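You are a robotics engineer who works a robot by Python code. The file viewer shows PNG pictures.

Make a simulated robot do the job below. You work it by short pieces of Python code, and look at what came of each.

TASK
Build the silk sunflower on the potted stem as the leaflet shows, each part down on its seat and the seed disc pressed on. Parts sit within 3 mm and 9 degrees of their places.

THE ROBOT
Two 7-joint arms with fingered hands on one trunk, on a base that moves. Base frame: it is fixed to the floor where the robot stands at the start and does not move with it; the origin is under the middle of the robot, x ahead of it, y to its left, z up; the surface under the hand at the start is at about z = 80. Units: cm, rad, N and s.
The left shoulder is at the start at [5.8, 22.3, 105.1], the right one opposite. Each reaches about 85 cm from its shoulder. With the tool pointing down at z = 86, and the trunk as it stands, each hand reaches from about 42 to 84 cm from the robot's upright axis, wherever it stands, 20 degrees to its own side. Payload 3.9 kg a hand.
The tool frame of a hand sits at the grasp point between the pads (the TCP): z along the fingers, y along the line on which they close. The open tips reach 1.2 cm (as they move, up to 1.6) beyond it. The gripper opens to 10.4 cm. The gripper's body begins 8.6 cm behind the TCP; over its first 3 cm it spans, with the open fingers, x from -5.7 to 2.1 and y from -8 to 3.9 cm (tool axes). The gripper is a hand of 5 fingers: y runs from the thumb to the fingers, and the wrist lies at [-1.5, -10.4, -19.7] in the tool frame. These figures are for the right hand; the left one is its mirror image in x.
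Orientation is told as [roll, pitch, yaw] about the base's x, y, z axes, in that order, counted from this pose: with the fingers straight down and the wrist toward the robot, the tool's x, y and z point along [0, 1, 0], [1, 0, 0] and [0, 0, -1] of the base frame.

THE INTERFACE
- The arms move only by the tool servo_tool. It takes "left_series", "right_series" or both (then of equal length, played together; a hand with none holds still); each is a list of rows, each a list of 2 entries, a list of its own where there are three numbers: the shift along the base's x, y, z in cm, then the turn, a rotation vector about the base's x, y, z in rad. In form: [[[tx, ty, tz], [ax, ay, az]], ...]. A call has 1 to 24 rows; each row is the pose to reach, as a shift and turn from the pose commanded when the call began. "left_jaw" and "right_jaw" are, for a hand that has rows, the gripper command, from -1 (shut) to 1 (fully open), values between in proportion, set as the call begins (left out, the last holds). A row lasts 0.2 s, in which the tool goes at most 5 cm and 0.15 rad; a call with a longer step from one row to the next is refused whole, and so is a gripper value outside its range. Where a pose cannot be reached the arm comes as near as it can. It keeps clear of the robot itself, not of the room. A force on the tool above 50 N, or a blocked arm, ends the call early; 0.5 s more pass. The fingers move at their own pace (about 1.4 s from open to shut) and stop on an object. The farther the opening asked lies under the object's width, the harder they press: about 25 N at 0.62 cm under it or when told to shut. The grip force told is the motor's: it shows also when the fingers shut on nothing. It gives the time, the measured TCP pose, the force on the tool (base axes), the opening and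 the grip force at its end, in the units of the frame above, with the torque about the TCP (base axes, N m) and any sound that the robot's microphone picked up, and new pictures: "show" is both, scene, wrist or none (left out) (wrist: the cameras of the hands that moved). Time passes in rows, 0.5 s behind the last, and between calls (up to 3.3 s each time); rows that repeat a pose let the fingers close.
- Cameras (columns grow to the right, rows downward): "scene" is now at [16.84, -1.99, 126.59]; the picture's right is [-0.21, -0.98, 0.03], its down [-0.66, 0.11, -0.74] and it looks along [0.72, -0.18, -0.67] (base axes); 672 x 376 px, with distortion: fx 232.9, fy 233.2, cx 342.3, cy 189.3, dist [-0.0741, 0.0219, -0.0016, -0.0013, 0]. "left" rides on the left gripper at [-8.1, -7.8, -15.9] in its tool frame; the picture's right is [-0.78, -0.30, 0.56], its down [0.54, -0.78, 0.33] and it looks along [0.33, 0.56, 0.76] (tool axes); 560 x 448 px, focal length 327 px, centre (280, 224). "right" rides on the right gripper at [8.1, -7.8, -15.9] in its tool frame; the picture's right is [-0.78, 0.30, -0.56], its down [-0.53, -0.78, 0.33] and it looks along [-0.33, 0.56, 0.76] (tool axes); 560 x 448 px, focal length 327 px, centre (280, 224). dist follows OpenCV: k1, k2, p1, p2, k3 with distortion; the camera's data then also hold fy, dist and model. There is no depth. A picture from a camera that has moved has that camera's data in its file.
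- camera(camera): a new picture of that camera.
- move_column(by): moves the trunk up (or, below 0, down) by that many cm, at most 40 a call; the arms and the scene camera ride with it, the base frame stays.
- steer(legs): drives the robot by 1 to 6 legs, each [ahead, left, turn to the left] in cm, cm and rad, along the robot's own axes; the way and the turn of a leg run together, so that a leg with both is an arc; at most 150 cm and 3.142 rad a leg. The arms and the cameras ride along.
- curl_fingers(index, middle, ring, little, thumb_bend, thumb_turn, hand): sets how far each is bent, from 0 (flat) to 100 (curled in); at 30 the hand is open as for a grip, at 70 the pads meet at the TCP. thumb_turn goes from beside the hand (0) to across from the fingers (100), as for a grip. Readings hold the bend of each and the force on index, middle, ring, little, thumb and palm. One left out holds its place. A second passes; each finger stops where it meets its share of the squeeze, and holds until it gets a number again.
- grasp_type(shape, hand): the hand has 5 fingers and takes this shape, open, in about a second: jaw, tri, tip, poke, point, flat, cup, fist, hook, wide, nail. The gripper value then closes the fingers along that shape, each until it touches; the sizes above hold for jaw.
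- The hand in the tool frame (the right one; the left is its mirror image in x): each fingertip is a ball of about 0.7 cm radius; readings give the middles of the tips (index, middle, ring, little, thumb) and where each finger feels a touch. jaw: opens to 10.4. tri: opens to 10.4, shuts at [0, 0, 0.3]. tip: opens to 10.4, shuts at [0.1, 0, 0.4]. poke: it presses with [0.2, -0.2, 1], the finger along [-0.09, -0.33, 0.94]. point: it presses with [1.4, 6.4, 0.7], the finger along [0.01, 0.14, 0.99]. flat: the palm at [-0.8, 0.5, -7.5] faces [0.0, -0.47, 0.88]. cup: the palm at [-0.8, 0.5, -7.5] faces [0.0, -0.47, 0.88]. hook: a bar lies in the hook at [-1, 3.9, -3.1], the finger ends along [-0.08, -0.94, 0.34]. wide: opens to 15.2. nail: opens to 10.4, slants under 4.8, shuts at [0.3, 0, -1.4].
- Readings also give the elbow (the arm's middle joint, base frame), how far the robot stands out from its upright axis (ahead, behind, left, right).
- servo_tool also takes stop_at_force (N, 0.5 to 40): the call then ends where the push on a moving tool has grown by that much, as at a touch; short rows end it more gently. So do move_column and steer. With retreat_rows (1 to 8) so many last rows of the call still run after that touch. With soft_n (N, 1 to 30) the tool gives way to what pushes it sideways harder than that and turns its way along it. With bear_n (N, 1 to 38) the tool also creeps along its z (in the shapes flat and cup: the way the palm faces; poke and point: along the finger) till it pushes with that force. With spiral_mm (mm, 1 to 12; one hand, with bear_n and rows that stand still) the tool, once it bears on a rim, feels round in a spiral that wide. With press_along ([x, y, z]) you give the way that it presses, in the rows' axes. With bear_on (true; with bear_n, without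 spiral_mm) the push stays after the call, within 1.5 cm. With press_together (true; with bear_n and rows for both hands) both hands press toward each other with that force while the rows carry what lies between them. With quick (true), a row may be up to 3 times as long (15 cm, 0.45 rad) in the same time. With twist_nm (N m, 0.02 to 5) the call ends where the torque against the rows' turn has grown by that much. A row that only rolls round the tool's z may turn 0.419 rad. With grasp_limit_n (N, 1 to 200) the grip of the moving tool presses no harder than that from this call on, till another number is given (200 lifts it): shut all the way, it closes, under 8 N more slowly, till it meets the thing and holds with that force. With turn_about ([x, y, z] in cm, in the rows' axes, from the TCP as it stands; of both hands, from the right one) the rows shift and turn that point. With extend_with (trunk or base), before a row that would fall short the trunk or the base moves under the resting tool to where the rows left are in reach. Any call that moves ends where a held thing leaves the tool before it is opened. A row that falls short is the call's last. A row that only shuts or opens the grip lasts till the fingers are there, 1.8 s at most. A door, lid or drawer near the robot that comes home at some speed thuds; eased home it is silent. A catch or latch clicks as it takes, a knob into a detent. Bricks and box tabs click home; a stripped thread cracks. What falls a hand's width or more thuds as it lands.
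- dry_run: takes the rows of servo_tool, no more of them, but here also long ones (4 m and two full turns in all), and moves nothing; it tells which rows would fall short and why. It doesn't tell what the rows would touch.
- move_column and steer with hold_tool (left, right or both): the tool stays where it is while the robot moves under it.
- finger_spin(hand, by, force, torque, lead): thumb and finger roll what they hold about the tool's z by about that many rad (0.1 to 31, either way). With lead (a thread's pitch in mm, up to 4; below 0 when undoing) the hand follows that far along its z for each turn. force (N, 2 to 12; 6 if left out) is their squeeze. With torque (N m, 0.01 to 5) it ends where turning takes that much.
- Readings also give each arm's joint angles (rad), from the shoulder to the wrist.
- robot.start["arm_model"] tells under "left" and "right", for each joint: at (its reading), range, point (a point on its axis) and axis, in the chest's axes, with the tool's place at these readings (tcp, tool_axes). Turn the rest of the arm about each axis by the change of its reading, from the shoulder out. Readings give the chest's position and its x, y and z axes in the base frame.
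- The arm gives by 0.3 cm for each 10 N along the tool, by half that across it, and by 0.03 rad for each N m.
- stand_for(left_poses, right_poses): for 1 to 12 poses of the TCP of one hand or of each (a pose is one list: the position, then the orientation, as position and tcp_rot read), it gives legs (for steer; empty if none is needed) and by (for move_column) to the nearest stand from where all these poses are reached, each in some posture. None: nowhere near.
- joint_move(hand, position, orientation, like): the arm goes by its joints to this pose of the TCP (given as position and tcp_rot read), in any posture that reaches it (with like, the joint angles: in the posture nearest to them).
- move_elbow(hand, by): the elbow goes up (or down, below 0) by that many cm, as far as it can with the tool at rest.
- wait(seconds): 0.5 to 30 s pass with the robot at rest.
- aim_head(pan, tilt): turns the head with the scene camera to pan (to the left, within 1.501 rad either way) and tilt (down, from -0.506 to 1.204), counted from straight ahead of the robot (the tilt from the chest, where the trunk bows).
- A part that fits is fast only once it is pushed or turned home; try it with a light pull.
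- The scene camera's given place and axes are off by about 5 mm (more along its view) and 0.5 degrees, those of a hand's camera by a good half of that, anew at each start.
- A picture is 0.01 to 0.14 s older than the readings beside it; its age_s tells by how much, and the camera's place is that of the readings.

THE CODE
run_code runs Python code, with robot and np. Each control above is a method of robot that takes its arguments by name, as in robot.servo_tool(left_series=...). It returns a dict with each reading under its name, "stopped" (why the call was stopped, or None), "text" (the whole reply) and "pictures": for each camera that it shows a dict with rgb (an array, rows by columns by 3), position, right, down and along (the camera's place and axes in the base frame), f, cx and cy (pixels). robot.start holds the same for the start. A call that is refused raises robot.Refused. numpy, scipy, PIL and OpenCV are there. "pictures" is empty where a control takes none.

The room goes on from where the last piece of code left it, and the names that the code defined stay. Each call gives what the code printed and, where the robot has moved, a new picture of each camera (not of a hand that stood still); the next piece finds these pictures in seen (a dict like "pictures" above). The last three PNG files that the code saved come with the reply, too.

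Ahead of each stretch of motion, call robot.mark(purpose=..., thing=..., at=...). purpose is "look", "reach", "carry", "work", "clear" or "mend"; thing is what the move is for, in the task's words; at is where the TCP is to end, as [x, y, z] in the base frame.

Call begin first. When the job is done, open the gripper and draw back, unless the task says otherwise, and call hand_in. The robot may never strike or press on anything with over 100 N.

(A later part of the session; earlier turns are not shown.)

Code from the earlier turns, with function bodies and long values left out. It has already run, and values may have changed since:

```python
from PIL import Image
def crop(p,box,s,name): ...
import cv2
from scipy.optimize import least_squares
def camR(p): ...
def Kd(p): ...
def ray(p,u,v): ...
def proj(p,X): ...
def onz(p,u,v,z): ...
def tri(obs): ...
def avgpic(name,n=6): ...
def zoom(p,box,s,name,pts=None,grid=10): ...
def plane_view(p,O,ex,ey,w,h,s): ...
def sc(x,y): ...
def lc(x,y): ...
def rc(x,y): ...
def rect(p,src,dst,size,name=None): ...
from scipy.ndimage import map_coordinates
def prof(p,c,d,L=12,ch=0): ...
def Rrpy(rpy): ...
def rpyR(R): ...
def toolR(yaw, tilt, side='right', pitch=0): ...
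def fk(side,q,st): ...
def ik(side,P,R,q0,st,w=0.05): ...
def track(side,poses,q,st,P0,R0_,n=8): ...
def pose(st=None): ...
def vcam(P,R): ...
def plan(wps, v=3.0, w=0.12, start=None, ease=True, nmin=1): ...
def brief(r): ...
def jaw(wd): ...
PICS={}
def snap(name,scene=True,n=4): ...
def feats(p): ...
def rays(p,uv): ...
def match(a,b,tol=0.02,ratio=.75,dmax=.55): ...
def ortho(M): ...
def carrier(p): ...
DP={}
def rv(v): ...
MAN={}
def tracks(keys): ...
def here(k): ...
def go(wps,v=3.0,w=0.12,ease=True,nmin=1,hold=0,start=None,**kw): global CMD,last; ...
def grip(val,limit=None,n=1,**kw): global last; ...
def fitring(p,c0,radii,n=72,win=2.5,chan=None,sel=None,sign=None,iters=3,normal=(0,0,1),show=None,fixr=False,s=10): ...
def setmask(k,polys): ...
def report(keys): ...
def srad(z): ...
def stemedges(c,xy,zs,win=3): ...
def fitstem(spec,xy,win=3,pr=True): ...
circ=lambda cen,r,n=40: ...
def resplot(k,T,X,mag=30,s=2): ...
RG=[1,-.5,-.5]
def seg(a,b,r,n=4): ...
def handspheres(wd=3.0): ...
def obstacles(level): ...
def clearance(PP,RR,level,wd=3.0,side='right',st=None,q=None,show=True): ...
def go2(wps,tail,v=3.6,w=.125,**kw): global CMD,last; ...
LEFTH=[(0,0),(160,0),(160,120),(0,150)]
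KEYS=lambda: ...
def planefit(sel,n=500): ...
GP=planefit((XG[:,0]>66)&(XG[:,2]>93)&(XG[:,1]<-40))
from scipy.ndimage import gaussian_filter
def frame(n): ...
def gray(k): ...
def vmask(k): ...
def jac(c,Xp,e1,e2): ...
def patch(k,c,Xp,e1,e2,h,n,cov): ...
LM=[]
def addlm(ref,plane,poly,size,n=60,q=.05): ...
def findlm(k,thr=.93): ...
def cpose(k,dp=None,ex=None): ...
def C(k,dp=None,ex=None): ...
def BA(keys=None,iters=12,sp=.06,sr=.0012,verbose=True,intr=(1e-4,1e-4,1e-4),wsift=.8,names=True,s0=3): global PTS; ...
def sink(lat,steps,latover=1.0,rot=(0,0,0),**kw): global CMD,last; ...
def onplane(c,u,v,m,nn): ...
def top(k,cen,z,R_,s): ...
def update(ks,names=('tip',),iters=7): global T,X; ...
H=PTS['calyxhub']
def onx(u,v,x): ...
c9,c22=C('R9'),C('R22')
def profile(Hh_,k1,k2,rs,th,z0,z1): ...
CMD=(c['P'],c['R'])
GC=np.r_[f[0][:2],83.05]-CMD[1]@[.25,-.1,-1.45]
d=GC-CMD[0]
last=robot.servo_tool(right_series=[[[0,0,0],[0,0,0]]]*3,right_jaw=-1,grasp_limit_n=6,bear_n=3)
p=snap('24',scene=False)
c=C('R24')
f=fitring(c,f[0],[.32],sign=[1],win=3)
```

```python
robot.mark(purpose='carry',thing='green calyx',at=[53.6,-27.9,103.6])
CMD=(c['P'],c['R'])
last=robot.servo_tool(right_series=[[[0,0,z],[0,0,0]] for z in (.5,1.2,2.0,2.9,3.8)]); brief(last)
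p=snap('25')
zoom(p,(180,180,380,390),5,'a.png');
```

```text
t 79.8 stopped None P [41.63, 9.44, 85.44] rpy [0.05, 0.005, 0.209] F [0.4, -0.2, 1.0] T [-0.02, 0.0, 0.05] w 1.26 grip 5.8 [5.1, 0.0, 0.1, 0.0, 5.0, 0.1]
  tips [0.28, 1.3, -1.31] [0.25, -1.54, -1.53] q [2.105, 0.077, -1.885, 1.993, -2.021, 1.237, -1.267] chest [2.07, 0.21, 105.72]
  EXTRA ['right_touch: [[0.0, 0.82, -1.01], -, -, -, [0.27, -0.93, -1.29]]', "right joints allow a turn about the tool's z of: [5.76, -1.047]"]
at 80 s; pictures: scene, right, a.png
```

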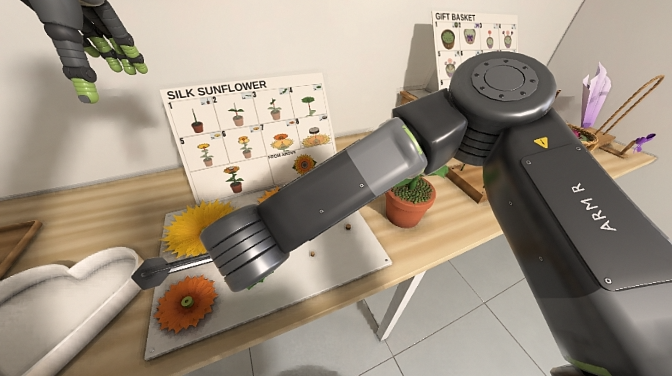

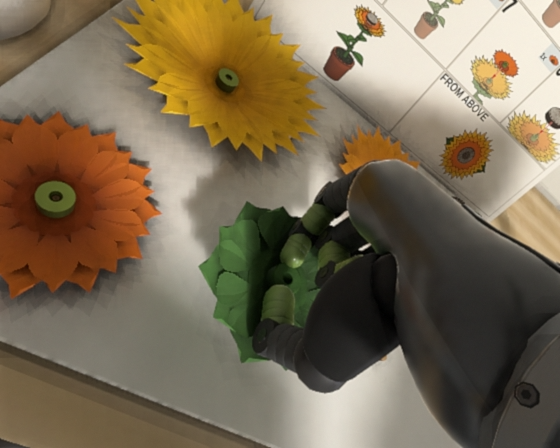

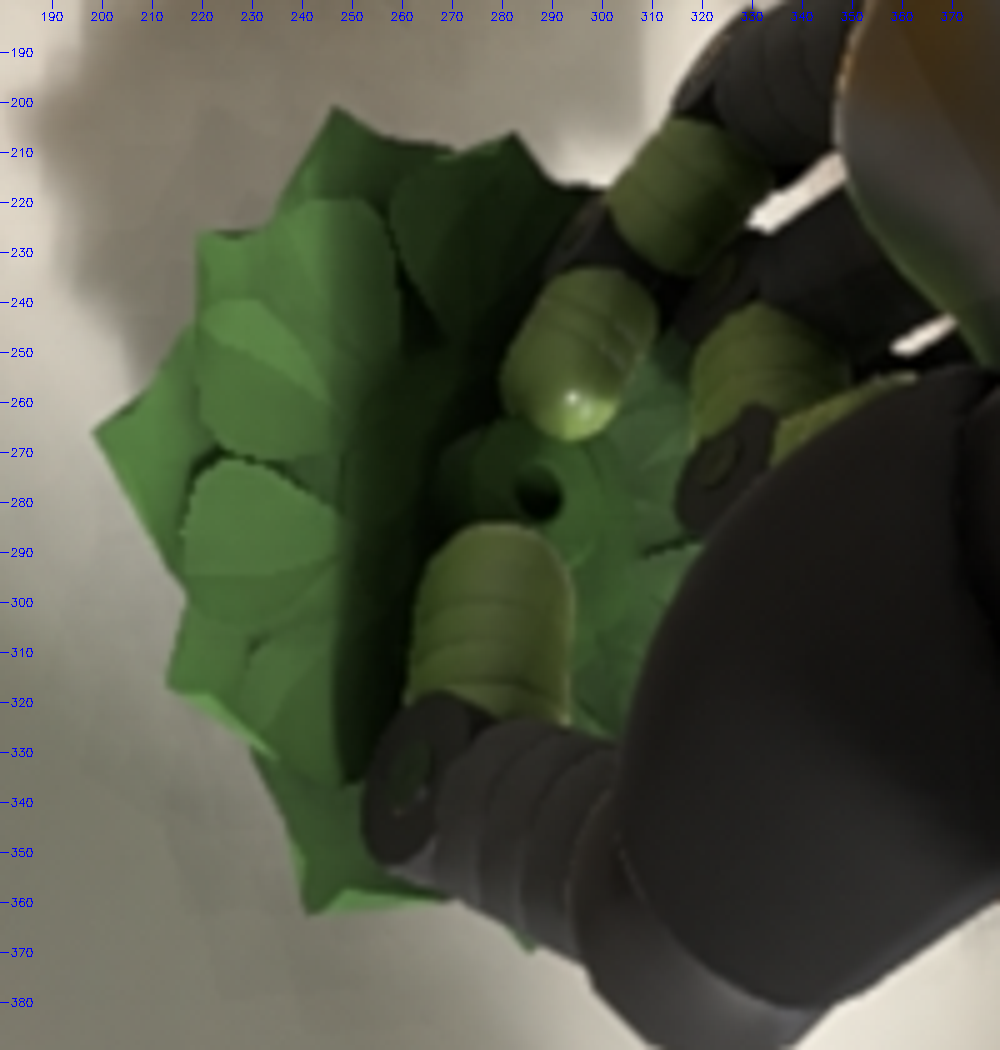

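```python
def chroma(rgb,kind):
    f=rgb.astype(np.float32); s=f.sum(2)+20
    if kind=='green': return (f[...,1]-f[...,0])/s*600
    return (f[...,0]-f[...,2])/s*300
def refine(k,pts,kind,w=3):
    g=gaussian_filter(chroma(PICS[k]['rgb'],kind),.6) if kind else gray(k)
    return cv2.cornerSubPix(np.float32(g),np.float32(pts).reshape(-1,1,2).copy(),(w,w),(-1,-1),(3,50,1e-3))[:,0]
OBS={'R22':[(217,219.5),(251,222),(282,232.3),(301,261),(314,294),(191.5,245),(173,282),(186,326.5),(212,363.5)],
     'R25':[(246.5,200.8),(282.5,206),(219,226),(198,266),(213,317),(241,362.5),(285.5,370)]}
a=zoom(PICS['R24'],(190,190,300,380),6,None); b=zoom(PICS['R25'],(190,190,300,380),6,None,pts=OBS['R25'])
Image.fromarray(np.hstack([a,b])).save('a.png')
c=C('R22'); h22=fitring(c,H,[.32],sign=[1],win=3)[0]
for z in (83.0,83.1,83.2,83.3):
    Q=np.array([onz(c,u,v,z) for u,v in OBS['R22']])-h22; print(z,np.linalg.norm(Q[:,:2],axis=1),np.degrees(np.arctan2(Q[:,1],Q[:,0])).round(1))
```

```text
83.0 [4.995 4.568 4.84  4.478 4.795 4.721 5.015 4.757 4.999] [  66.1   36.6    5.9  -24.6  -55.4   95.8  125.3  155.2 -175.6]
83.1 [4.974 4.521 4.769 4.397 4.718 4.728 5.039 4.788 5.019] [  66.8   37.3    6.3  -24.5  -55.7   96.4  125.5  155.2 -176. ]
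83.2 [4.954 4.474 4.697 4.317 4.641 4.736 5.063 4.818 5.038] [  67.4   38.     6.7  -24.5  -56.    96.9  125.8  155.1 -176.4]
83.3 [4.935 4.429 4.626 4.237 4.565 4.745 5.088 4.848 5.058] [  68.1   38.6    7.1  -24.4  -56.4   97.5  126.1  155.  -176.7]
at 80 s; pictures: a.png
```

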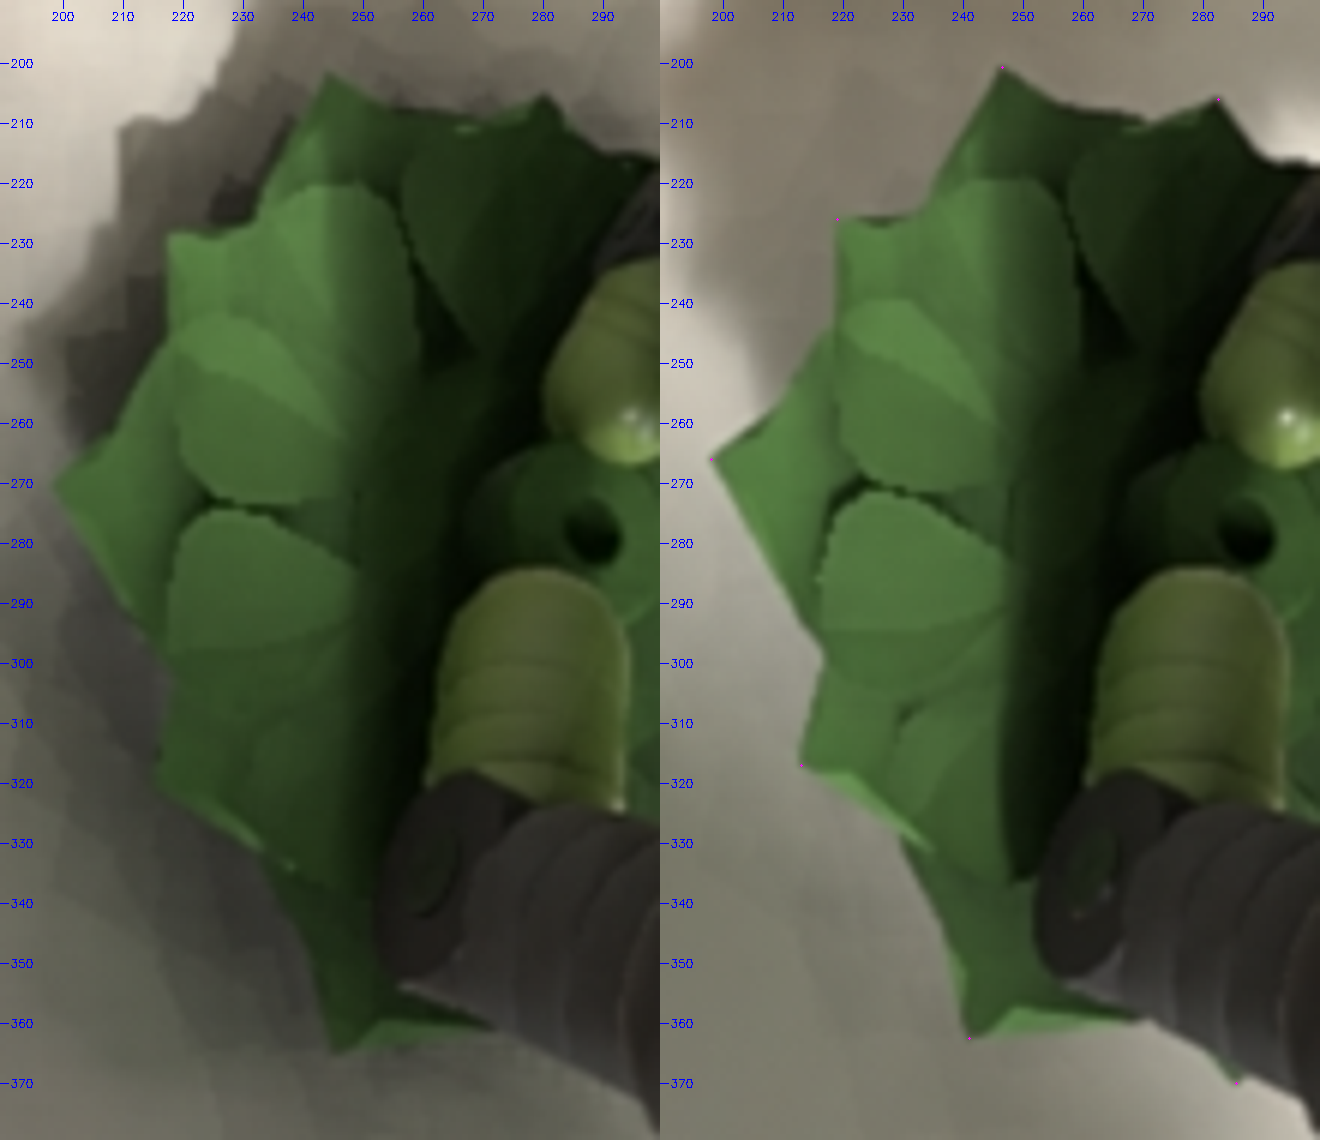

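```python
def ringmodel(m,idx):
    idx=np.array(idx); a=idx*np.pi/m['n']; r=np.where(idx%2==0,m['r1'],m['r2']); h=np.where(idx%2==0,m['h1'],m['h2'])
    return np.c_[r*np.cos(a),r*np.sin(a),h]
def assign(c,m,cen,R0_,pts):
    al=np.arange(2*m['n']); U=proj(c,cen+ringmodel(m,al)@R0_.T); return [int(np.linalg.norm(U-p,axis=1).argmin()) for p in pts]
def ringpose(views,m,cen,R0_,prior=.3,free=False,pr=True):
    """views: (cam, tip pixels, hole pixel or None); returns hub-top centre and rotation"""
    ids=[assign(c,m,cen,R0_,pts) for c,pts,h in views]
    def f(x):
        R=rv(x[3:6])@R0_; t=cen+x[:3]; out=[x[:3]/prior*.3,x[3:6]/.1*.3]
        for (c,pts,h),I in zip(views,ids):
            if len(I): out.append((proj(c,t+ringmodel(m,I)@R.T)-pts).ravel()*.6)
            if h is not None: out.append((proj(c,t)-h)*2)
        return np.concatenate(out)
    s=least_squares(f,np.zeros(6),loss='soft_l1',f_scale=.5); R=rv(s.x[3:6])@R0_; t=cen+s.x[:3]
    sd=np.sqrt(np.diag(np.linalg.inv(s.jac.T@s.jac)))*.3
    if pr: print('top',t,'axis',R[:,2],'phase',np.degrees(np.arctan2(R[1,0],R[0,0])).round(1),'rms',np.sqrt(np.mean(s.fun[6:]**2)).round(2),'sd',sd.round(3))
    return t,R
def calib(views,m,cen,ph):
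    """level ring on the tray: fit tip radii and heights"""
    ids=[assign(c,m,cen,rv([0,0,np.radians(p)]),pts) for (c,pts,hc),p in zip(views,ph)]
    def mk(x): return dict(m,r1=x[0],r2=x[1],h1=x[2],h2=x[3])
    def f(x): return np.concatenate([(proj(c,hc+ringmodel(mk(x),I)@rv([0,0,np.radians(x[4+j])]).T)-pts).ravel() for j,((c,pts,hc),I) in enumerate(zip(views,ids))])
    s=least_squares(f,np.r_[m['r1'],m['r2'],m['h1'],m['h2'],ph],loss='soft_l1',f_scale=.5); print(s.x,'rms',np.sqrt(np.mean(s.fun**2))); return mk(s.x),s.x[4:]
OBS['R24']=[(244,201.3),(280.3,205),(217.3,228.3),(198,270),(215,320),(245,365.3)]
c24=C('R24'); h24=fitring(c24,onz(c24,288.4,278.3,H[2]),[.32],sign=[1],win=2)
MC,ph=calib([(C('R22'),OBS['R22'],h22),(c24,OBS['R24'],h24[0])],dict(n=6,r1=4.98,r2=4.68,h1=-.33,h2=-.33,L=2.05),H,[5,5])
ringpose([(c24,OBS['R24'],h24[3])],MC,h24[0],rv([0,0,np.radians(5)]))
c=C('R25'); t0_=c['P']+c['R']@c24['R'].T@(h24[0]-c24['P'])
h25=fitring(c,t0_,[.32],sign=[1],win=2.5,show='a.png',s=20); print(h25,t0_)
t_,Rk=ringpose([(c,OBS['R25'],h25[3])],MC,t0_,rv([0,0,np.radians(2.5)]),prior=.1)
HUB=c['R'].T@(t_-c['P']); PR=c['R'].T@Rk; print(HUB)
```

```text
[ 4.97   4.674 -0.33  -0.383  5.088  4.944] rms 0.5253650819680611
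top [41.499  9.529 83.193] axis [ 0.028 -0.005  1.   ] phase 4.8 rms 0.24 sd [0.029 0.016 0.048 0.01  0.01  0.004]
(array([41.517,  9.498, 86.893]), array([0.31]), np.float64(0.0046134981452532475), array([287.316, 278.348])) [41.569  9.442 86.893]
top [41.606  9.453 86.76 ] axis [ 0.024 -0.017  1.   ] phase 2.8 rms 0.25 sd [0.025 0.015 0.042 0.009 0.008 0.004]
[ 0.128 -0.058 -1.376]
at 80 s; pictures: a.png
```

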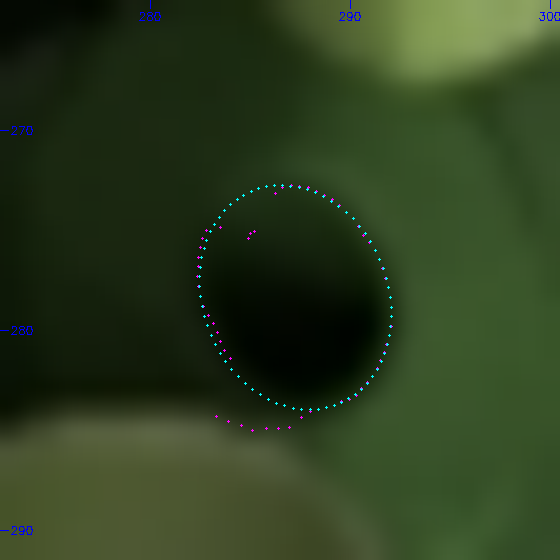

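```python
def level(R,PR,yawd):
    """tool rotation that makes the part upright, with its phase turned by yawd degrees"""
    Rk=R@PR; ax=Rk[:,2]; v=np.cross(ax,[0,0,1]); return rv([0,0,np.radians(yawd)])@rv(v)@R
TIP=PTS['tip'].copy(); STEM=TIP[:2].copy(); ZT=TIP[2]+.27; print(TIP)
CMD=(c['P'],c['R']); Rp=level(c['R'],PR,-21.5); print(np.degrees(rpyR(Rp)))
HOV=np.r_[STEM,ZT+1.3+2.05]-Rp@HUB
wp=[([42,7,92],CMD[1]),([44.5,-3,104.5],toolR(6,3)),([48.5,-15,112.5],toolR(-2,3)),(HOV+[-.6,1.8,3.2],Rp),(HOV+[0,0,2.4],Rp)]
rows,PP,RR=plan(wp,v=3.4,start=CMD); print(len(rows),robot.dry_run(right_series=rows)['text'].split('\n')[0]); clearance(PP,RR,2,wd=2)
go2(wp,[1.0,.8,.6],v=3.4)
p=snap('26')
zoom(p,(0,0,560,448),2,'a.png',grid=40); zoom(PICS['S26'],(385,60,495,150),10,'b.png');
```

```text
[ 53.65  -27.759 109.056]
[ 1.593 -0.829 -9.564]
19 every row is in reach
[41.7  8.9 87.2] [ 3.  0. 12.] hand 21.3 arm 11.7 ik 0.0 [ 2.13  0.11 -1.86  2.01 -1.98  1.24 -1.3 ] el [ 36. -24. 117.]
[41.8  8.2 89.2] [ 3.  0. 12.] hand 20.8 arm 12.5 ik 0.0 [ 2.17  0.15 -1.83  2.02 -1.93  1.25 -1.34] el [ 36. -25. 118.]
[42.   7.3 91.4] [ 3.  0. 12.] hand 20.3 arm 13.4 ik 0.0 [ 2.21  0.19 -1.8   2.03 -1.87  1.25 -1.39] el [ 35. -26. 120.]
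[42.2  6.1 93.7] [ 3.  0. 11.] hand 19.5 arm 14.6 ik 0.0 [ 2.25  0.23 -1.77  2.03 -1.82  1.27 -1.44] el [ 34. -28. 121.]
[42.5  4.6 96.1] [ 3.  0. 10.] hand 18.6 arm 15.9 ik 0.0 [ 2.28  0.29 -1.74  2.04 -1.76  1.29 -1.48] el [ 33. -29. 122.]
[42.9  2.7 98.5] [3. 0. 9.] hand 17.9 arm 17.4 ik 0.0 [ 2.32  0.35 -1.71  2.03 -1.7   1.32 -1.54] el [ 32. -31. 122.]
[ 43.5   0.6 100.9] [3. 0. 8.] hand 17.4 arm 19.0 ik 0.0 [ 2.35  0.41 -1.69  2.02 -1.65  1.34 -1.61] el [ 31. -33. 123.]
[ 44.1  -1.6 103.2] [3. 0. 7.] hand 17.1 arm 20.2 ik 0.0 [ 2.38  0.48 -1.67  2.01 -1.6   1.37 -1.68] el [ 30. -35. 123.]
[ 44.8  -3.9 105.3] [3. 0. 5.] hand 17.1 arm 20.8 ik 0.0 [ 2.41  0.54 -1.65  1.98 -1.56  1.4  -1.74] el [ 29. -37. 123.]
[ 45.5  -6.4 107.5] [3. 0. 4.] hand 16.3 arm 21.5 ik 0.0 [ 2.44  0.59 -1.64  1.95 -1.52  1.44 -1.81] el [ 27. -39. 123.]
[ 46.4  -9.1 109.5] [3. 0. 2.] hand 14.1 arm 21.8 ik 0.0 [ 2.46  0.64 -1.64  1.9  -1.5   1.47 -1.88] el [ 26. -40. 123.]
[ 47.3 -11.7 111.1] [3. 0. 0.] hand 12.2 arm 22.1 ik 0.0 [ 2.48  0.69 -1.64  1.86 -1.49  1.5  -1.95] el [ 25. -41. 123.]
[ 48.3 -14.4 112.3] [ 3.  0. -2.] hand 10.6 arm 22.1 ik 0.0 [ 2.49  0.73 -1.64  1.81 -1.48  1.53 -2.01] el [ 25. -42. 123.]
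[ 49.3 -17.1 113.1] [ 3. -0. -3.] hand 9.2 arm 21.9 ik 0.0 [ 2.49  0.77 -1.65  1.77 -1.49  1.55 -2.06] el [ 24. -43. 122.]
[ 50.4 -19.7 113.7] [ 2. -0. -5.] hand 7.9 arm 21.6 ik 0.0 [ 2.5   0.79 -1.66  1.72 -1.51  1.56 -2.12] el [ 24. -44. 122.]
[ 51.5 -22.1 114.2] [ 2. -1. -7.] hand 5.9 arm 21.3 ik 0.0 [ 2.5   0.82 -1.68  1.68 -1.53  1.57 -2.17] el [ 23. -45. 122.]
[ 52.5 -24.3 114.4] [ 2. -1. -8.] hand 4.6 arm 21.0 ik 0.0 [ 2.5   0.84 -1.69  1.64 -1.55  1.57 -2.21] el [ 23. -45. 121.]
[ 53.2 -26.3 114.5] [  2.  -1. -10.] hand 4.0 arm 20.7 ik 0.0 [ 2.49  0.86 -1.7   1.6  -1.56  1.57 -2.25] el [ 23. -45. 121.]
[ 53.7 -27.9 113.7] [  2.  -1. -10.] hand 3.2 arm 20.0 ik 0.0 [ 2.48  0.89 -1.71  1.6  -1.58  1.55 -2.28] el [ 22. -46. 120.]
t 85.3 stopped None P [53.58, -27.83, 111.26] rpy [0.024, -0.021, -0.167] F [0.2, -0.1, 0.3] T [-0.01, 0.02, 0.01] w 1.41 grip 3.8 [3.0, 0.0, 0.0, 0.0, 3.0, 0.1]
  tips [0.39, 1.21, -1.46] [0.26, -1.56, -1.54] q [2.459, 0.92, -1.726, 1.684, -1.609, 1.517, -2.231] chest [1.97, -0.09, 105.86]
  EXTRA ['right_touch: [[0.09, 0.75, -1.0], -, -, -, [0.22, -1.0, -1.25]]', "right joints allow a turn about the tool's z of: [1.745, -0.524]"]
  cmd [ 53.711 -27.861 111.298] [ 0.028 -0.014 -0.167]
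at 85 s; pictures: scene, right, a.png, b.png
```

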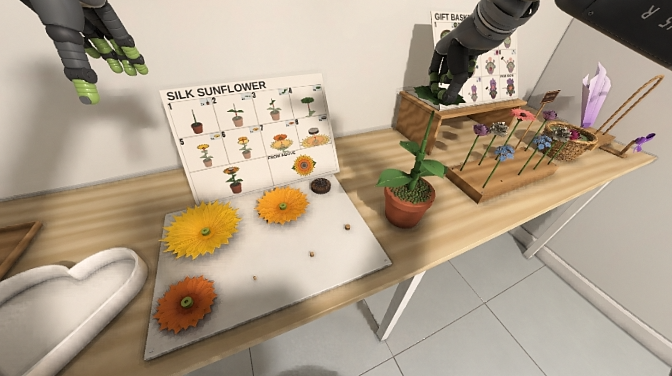

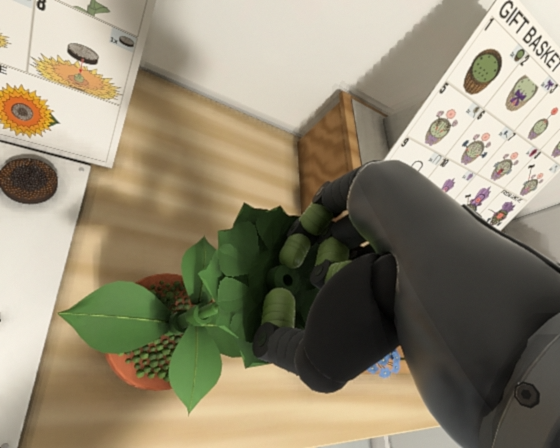

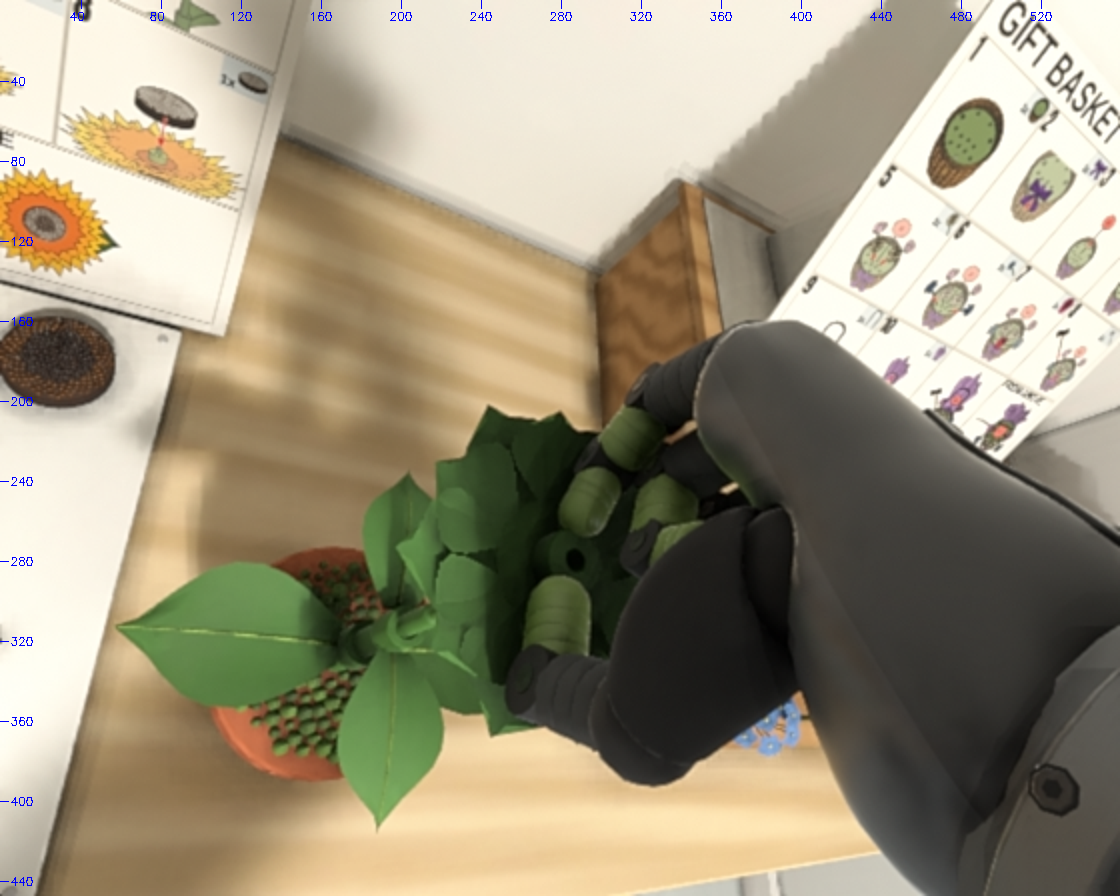

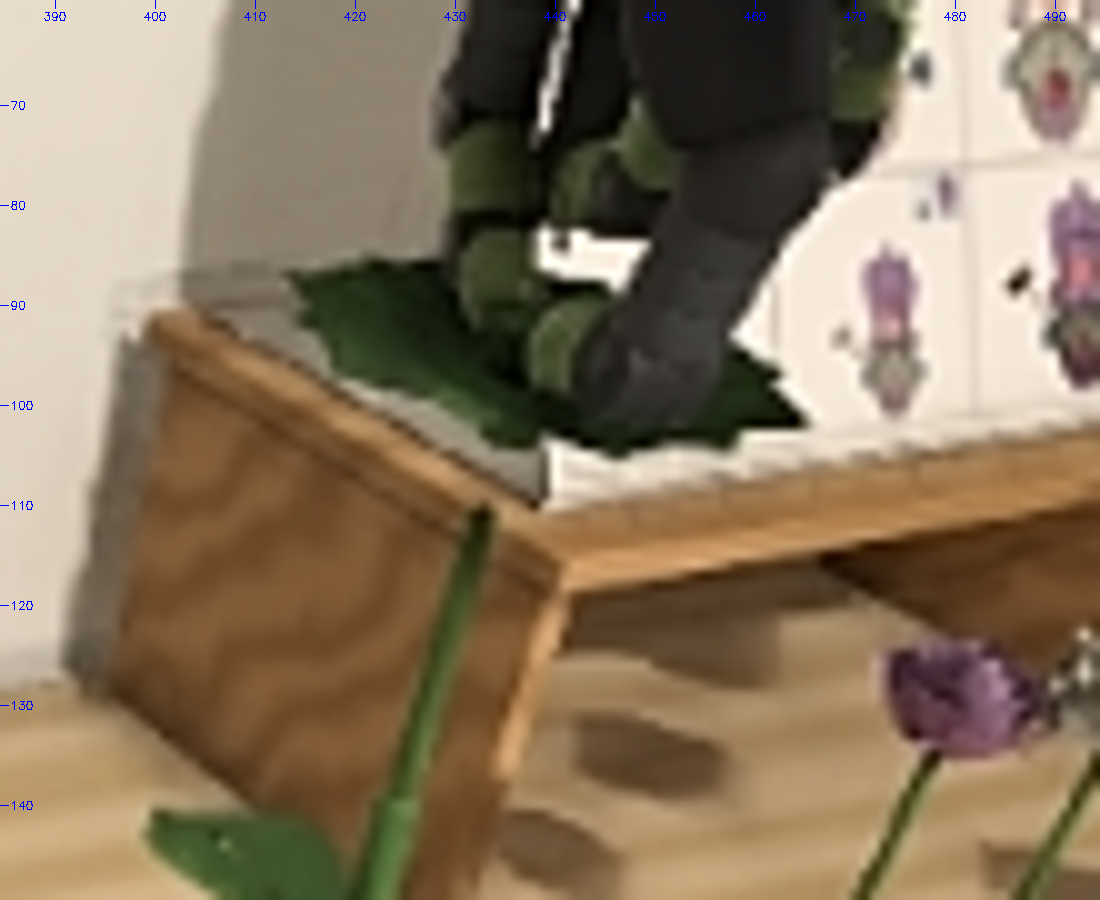

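```python
NAILP=[(235,335),(255,280),(270,240),(310,180),(350,160),(400,300),(400,360),(330,400),(250,375)]
CALP=[(190,265),(240,195),(300,200),(320,380),(235,372),(205,325)]
setmask('R26',[NAILP,CALP]); setmask('S26',[[(408,80),(430,0),(672,0),(672,90),(510,70),(470,108),(425,108)],LEFTH])
for k in ('R19','R20','R21','R22','S22','R23','R24','R25','S25'): PICS[k]['skip']=True
addlm('R26',GP,[(495,10),(555,50),(555,195),(500,225),(400,145)],1.5,n=40)
for k in KEYS(): findlm(k)
MAN['screwFR'].append(('R26',81.2,168.8))
update(['R26','S26'])
report(['R26'])
c=C('R26'); t0_=c['P']+c['R']@HUB; Rk=c['R']@PR
U=proj(c,t0_+ringmodel(MC,np.arange(12))@Rk.T); s=C('S26'); Us=proj(s,t0_+ringmodel(MC,np.arange(12))@Rk.T); print(U,Us)
zoom(c,(190,190,310,380),6,'a.png',pts=U); zoom(s,(405,75,475,120),16,'b.png',pts=np.vstack([Us,proj(s,PTS['tip'])]))
h=fitring(c,t0_,[.32],sign=[1],win=2.5); print(h,t0_)
```

```text
right [-0.002 -0.131  0.039] [-1.2  0.5 -2.5 -0.  -5.  -4.8 -0.5] sd [0.05 0.04 0.09] [0.8 0.6 1.1 1.  1.5 1.6 0.5]
left [-0.289 -0.107 -0.4  ] [ 4.   0.2  1.8 -1.4 -5.2 -4.9 -0. ] sd [0.1  0.11 0.13] [1.9 1.6 1.7 1.8 1.9 1.9 0.9]
scene [-0.447  0.761 -0.057] [-2.1  5.9  0.2 -0.1 -0.6 -1.6 -0.8] sd [0.08 0.1  0.13] [1.3 1.3 1.  1.6 1.7 1.8 0.7]
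R26 lm 67 0.03 sift 287 [0.04 0.01 0.03] [ 0.  -0.2 -0.6] sd [0.02 0.03 0.03]
S26 lm 93 0.06 sift 127 [-0. -0.  0.] [ 0.  -0.1 -0. ] sd [0.05 0.06 0.07]
tip [ 53.648 -27.764 109.044] [0.2, 0.5, 0.5, 0.0, 0.1, 0.1, 0.4, 0.1]
R26 BA [ 53.635 -27.884 111.306] read [-0.055  0.054 -0.046] cam [-0.021 -0.069 -0.015] fk [-0.337  0.07   0.173]
[[314.669 219.967]
 [282.235 205.984]
 [246.777 200.787]
 [218.913 226.383]
 [198.408 265.874]
 [212.36  317.013]
 [241.221 362.685]
 [285.095 371.1  ]
 [323.708 363.362]
 [341.319 327.451]
 [349.408 289.917]
 [334.789 252.847]] [[433.169  85.106]
 [421.95   85.789]
 [412.838  87.241]
 [412.349  91.885]
 [416.22   96.759]
 [429.052 101.563]
 [444.247 104.768]
 [456.816 104.313]
 [465.896 101.64 ]
 [463.859  96.892]
 [458.297  91.613]
 [445.978  88.087]]
(array([ 53.48 , -27.79 , 112.684]), array([0.319]), np.float64(0.00450994141968486), array([287.328, 279.665])) [ 53.565 -27.775 112.684]
at 85 s; pictures: a.png, b.png
```

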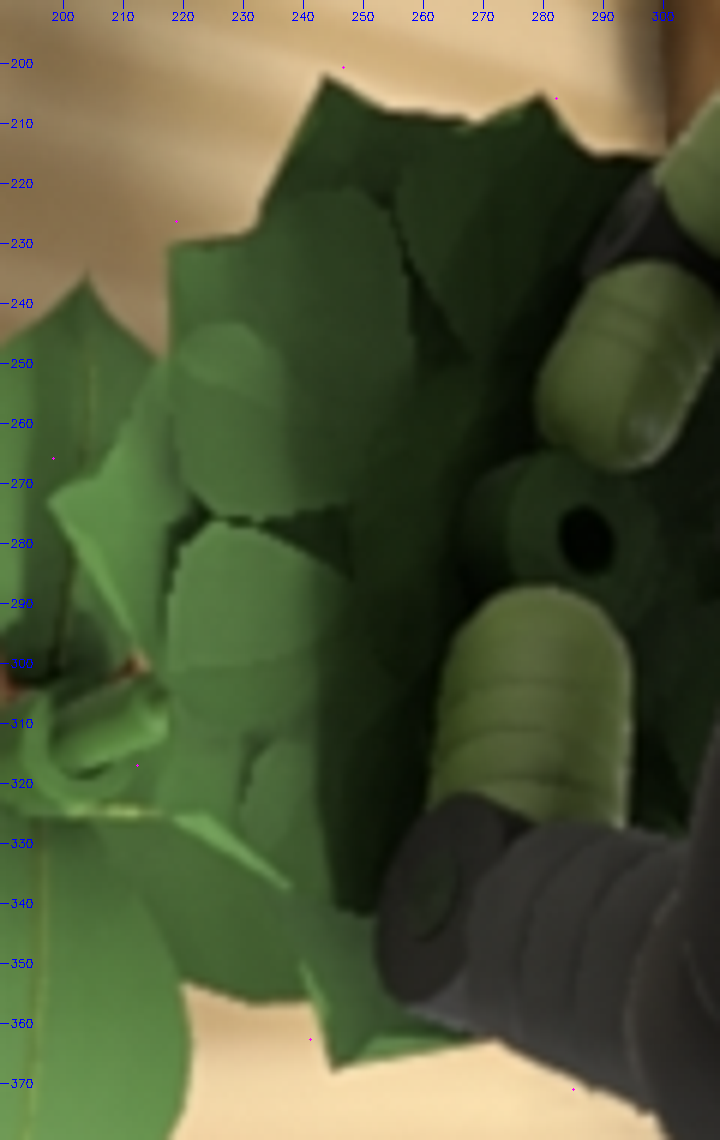

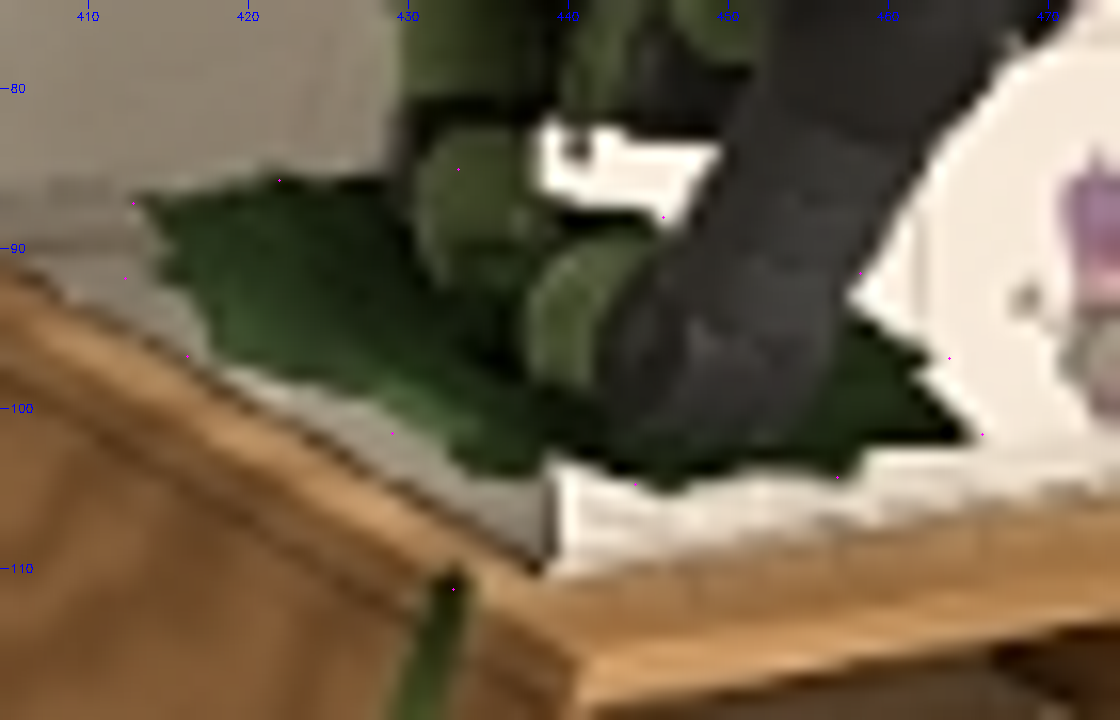

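```python
o=[(243.5,201.8),(279.8,204.8),(217.3,230.3),(197.3,272.7),(245,368)]
os_=[(412.8,86.7),(465.8,102),(446.3,105.4)]
t_,Rk=ringpose([(c,o,h[3])],MC,t0_,Rk,prior=.1)
t_,Rk=ringpose([(c,o,h[3]),(s,os_,None)],MC,t_,Rk,prior=.1)
bot=t_-MC['L']*Rk[:,2]; print('bottom',bot,'tip',PTS['tip'])
zoom(s,(420,92,452,118),32,'b.png',pts=proj(s,np.vstack([circ(bot,.92,60),bot,circ(PTS['tip'],.28,16),np.r_[STEM,bot[2]]])),grid=5);
for k in ('R26',): print('rim',fitring(C(k),np.r_[STEM,89.2],[6.09],chan=RG,win=2,sign=[-1],n=120,fixr=True)[:2])
```

```text
top [ 53.46  -27.761 112.731] axis [-0.031 -0.015  0.999] phase -15.4 rms 0.17 sd [0.02  0.023 0.041 0.011 0.009 0.005]
top [ 53.456 -27.757 112.738] axis [-0.031 -0.017  0.999] phase -15.4 rms 0.15 sd [0.016 0.019 0.032 0.01  0.007 0.004]
bottom [ 53.52  -27.723 110.689] tip [ 53.648 -27.764 109.044]
rim (array([ 53.633, -27.533,  89.2  ]), array([6.09]))
at 85 s; pictures: b.png
```

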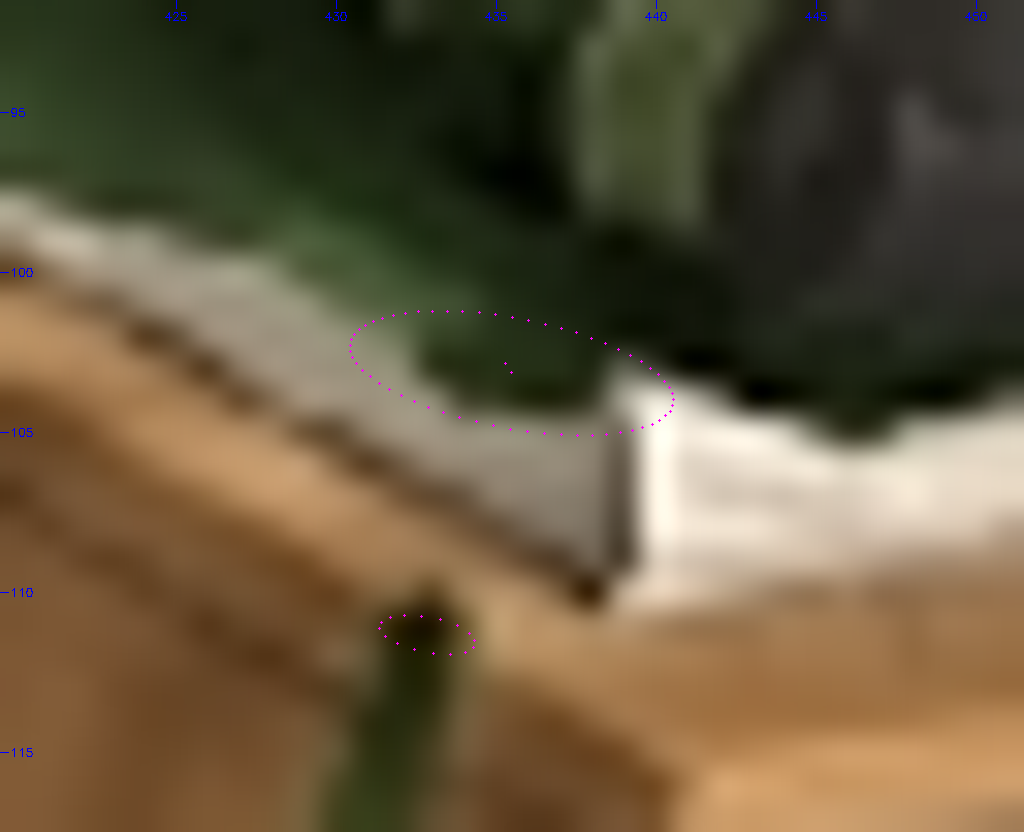

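```python
def track_pts(k0,k1,pts,r=7):
    """follow points of a held part from one hand picture to the next"""
    g0,g1=[np.uint8(np.clip(gray(k)*1.3,0,255)) for k in (k0,k1)]
    out,st_,_=cv2.calcOpticalFlowPyrLK(g0,g1,np.float32(pts).reshape(-1,1,2),None,winSize=(2*r+1,2*r+1),maxLevel=1); return [tuple(x) for x in out[:,0]]
def locate(k):
    """pose of one picture from the known landmarks"""
    findlm(k); Ls=[L for L in LM if k in L['obs'] and len(L['obs'])>3]
    Xs=np.array([L['X'] for L in Ls]); uv=np.array([L['obs'][k] for L in Ls]); sg=np.r_[[.05]*3,[.0012]*3]*(1.4 if k[0]=='S' else 1)
    s_=least_squares(lambda d:np.r_[d/sg,((proj(C(k,d),Xs)-uv)/(.25 if k[0]=='R' else .45)).ravel()],np.zeros(6),loss='soft_l1',x_scale=sg)
    DP[k]=s_.x; print(k,len(Ls),'lm',s_.x[:3].round(2),(s_.x[3:]*1000).round(1),'med',np.median(np.abs(proj(C(k),Xs)-uv)).round(2),C(k)['P'])
HUB=c['R'].T@(t_-c['P']); PR=c['R'].T@Rk; CMD=(c['P'],c['R'])
d=PTS['tip'][:2]-bot[:2]
sink(d,[.25]*4,latover=.75,stop_at_force=2)
p=snap('27')
setmask('R27',[NAILP,CALP]); setmask('S27',[[(408,80),(430,0),(672,0),(672,90),(510,70),(470,114),(425,114)],LEFTH])
locate('R27'); locate('S27')
c=C('R27'); s=C('S27'); t0_=c['P']+c['R']@HUB
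o=track_pts('R26','R27',o,4); print(np.round(o,1)); h=fitring(c,t0_,[.32],sign=[1],win=2.5)
t_,Rk=ringpose([(c,o,h[3])],MC,t0_,c['R']@PR,prior=.05)
bot=t_-MC['L']*Rk[:,2]; print('bottom',bot,'rigid',t0_-MC['L']*(c['R']@PR)[:,2],'tip',PTS['tip'])
zoom(s,(420,92,452,118),32,'b.png',pts=proj(s,np.vstack([circ(bot,.6,40),bot,circ(PTS['tip'],.28,16),np.r_[STEM,bot[2]]])),grid=5);
```

```text
t 86.7 stopped None P [53.77, -27.85, 110.29] rpy [0.024, -0.021, -0.167] F [0.4, -0.3, -0.3] T [-0.02, 0.04, 0.01] w 1.41 grip 2.7 [2.9, 0.1, 0.1, 0.1, 3.0, 0.0]
  tips [0.39, 1.21, -1.46] [0.26, -1.56, -1.54] q [2.442, 0.93, -1.73, 1.702, -1.625, 1.501, -2.22] chest [1.97, -0.1, 105.86]
  EXTRA ['right_touch: [[0.12, 0.68, -1.0], -, -, -, [0.18, -0.98, -1.3]]', "right joints allow a turn about the tool's z of: [1.745, -0.524]"]
  moved [ 0.19 -0.02 -0.97] asked [0.12713600476884324, -0.04149753632351505, -1.0]
R27 57 lm [ 0.03  0.1  -0.01] [ 0.6 -0.2 -0.4] med 0.02 [ 53.799 -27.906 110.311]
S27 92 lm [-0.01  0.    0.  ] [0.  0.1 0. ] med 0.04 [ 16.672  -1.989 126.831]
[[243.3 201.7]
 [279.8 204.7]
 [217.2 229.9]
 [198.3 272.8]
 [244.9 368.1]]
top [ 53.619 -27.778 111.743] axis [-0.032 -0.027  0.999] phase -15.3 rms 0.14 sd [0.015 0.017 0.03  0.01  0.009 0.004]
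bottom [ 53.684 -27.722 109.695] rigid [ 53.685 -27.745 109.694] tip [ 53.648 -27.764 109.044]
at 87 s; pictures: scene, right, b.png
```

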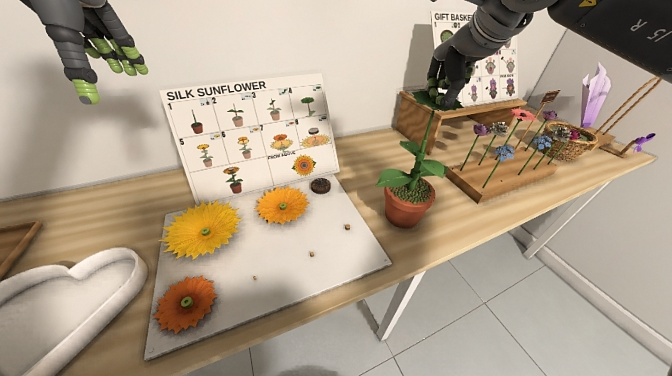

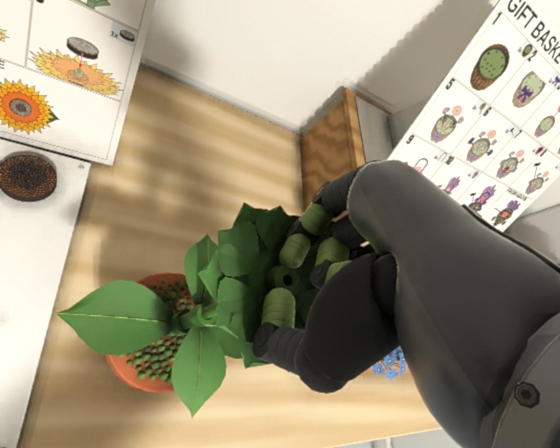

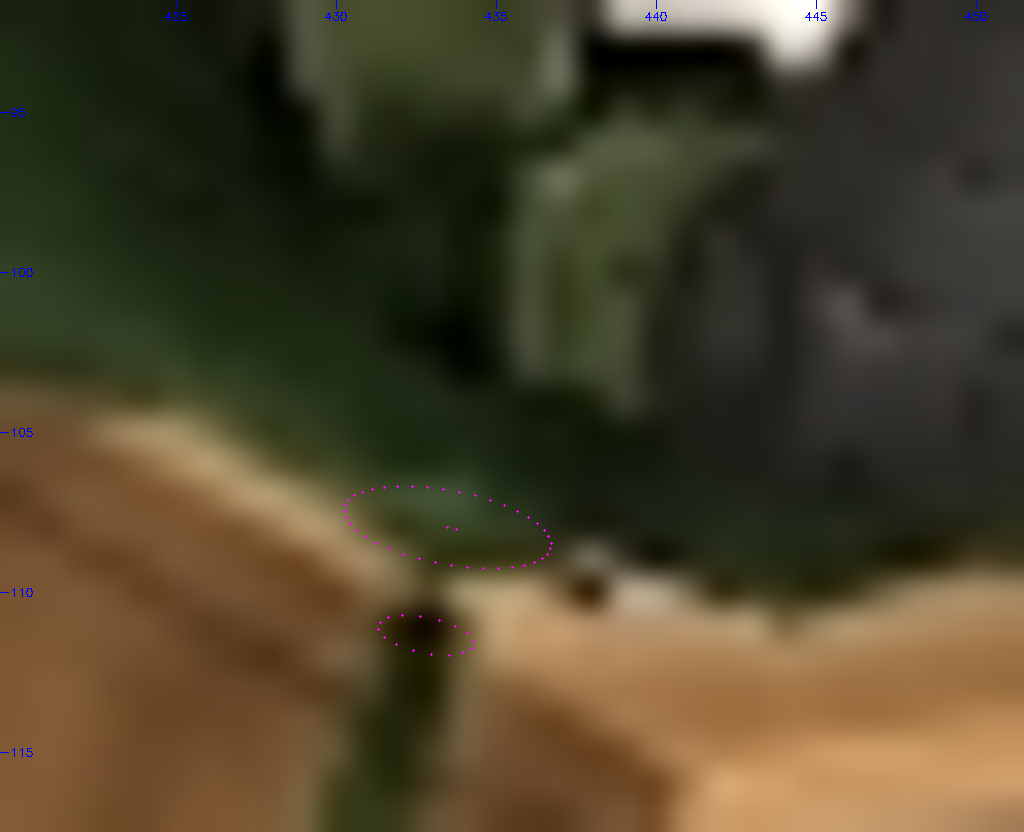

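```python
CMD=(c['P'],c['R'])
sink([0,0],[.2]*6+[.3]*4+[.5]*7+[.2]*7,stop_at_force=2.2)
p=snap('28')
zoom(p,(180,180,380,390),5,'a.png'); zoom(PICS['S28'],(385,80,485,180),10,'b.png');
```

```text
t 91.6 stopped stopped in row 22 (right hand): the force on the tool changed by as much as was asked; the commanded pose now lies on the row's line, as far along as the tool got P [53.72, -27.82, 103.58] rpy [0.025, -0.021, -0.167] F [-0.8, -0.1, -0.7] T [0.01, 0.0, 0.01] w 1.24 grip 5.2 [4.5, 0.2, 0.1, 0.1, 4.5, 0.0]
  tips [0.21, 1.35, -1.32] [0.36, -1.48, -1.47] q [2.361, 0.998, -1.787, 1.843, -1.717, 1.4, -2.126] chest [1.99, -0.1, 105.81]
  EXTRA ['right_touch: [[0.1, 0.85, -0.98], -, -, -, [0.3, -1.08, -1.3]]', "right joints allow a turn about the tool's z of: [2.094, -0.698]", "stopped in row 22 (right hand): the force on the tool changed by as much as was asked; the commanded pose now lies on the row's line, as far along as the tool got"]
  moved [-0.05  0.03 -6.71] asked [0.0, 0.0, -7.300000000000002]
at 92 s; pictures: scene, right, a.png, b.png
```

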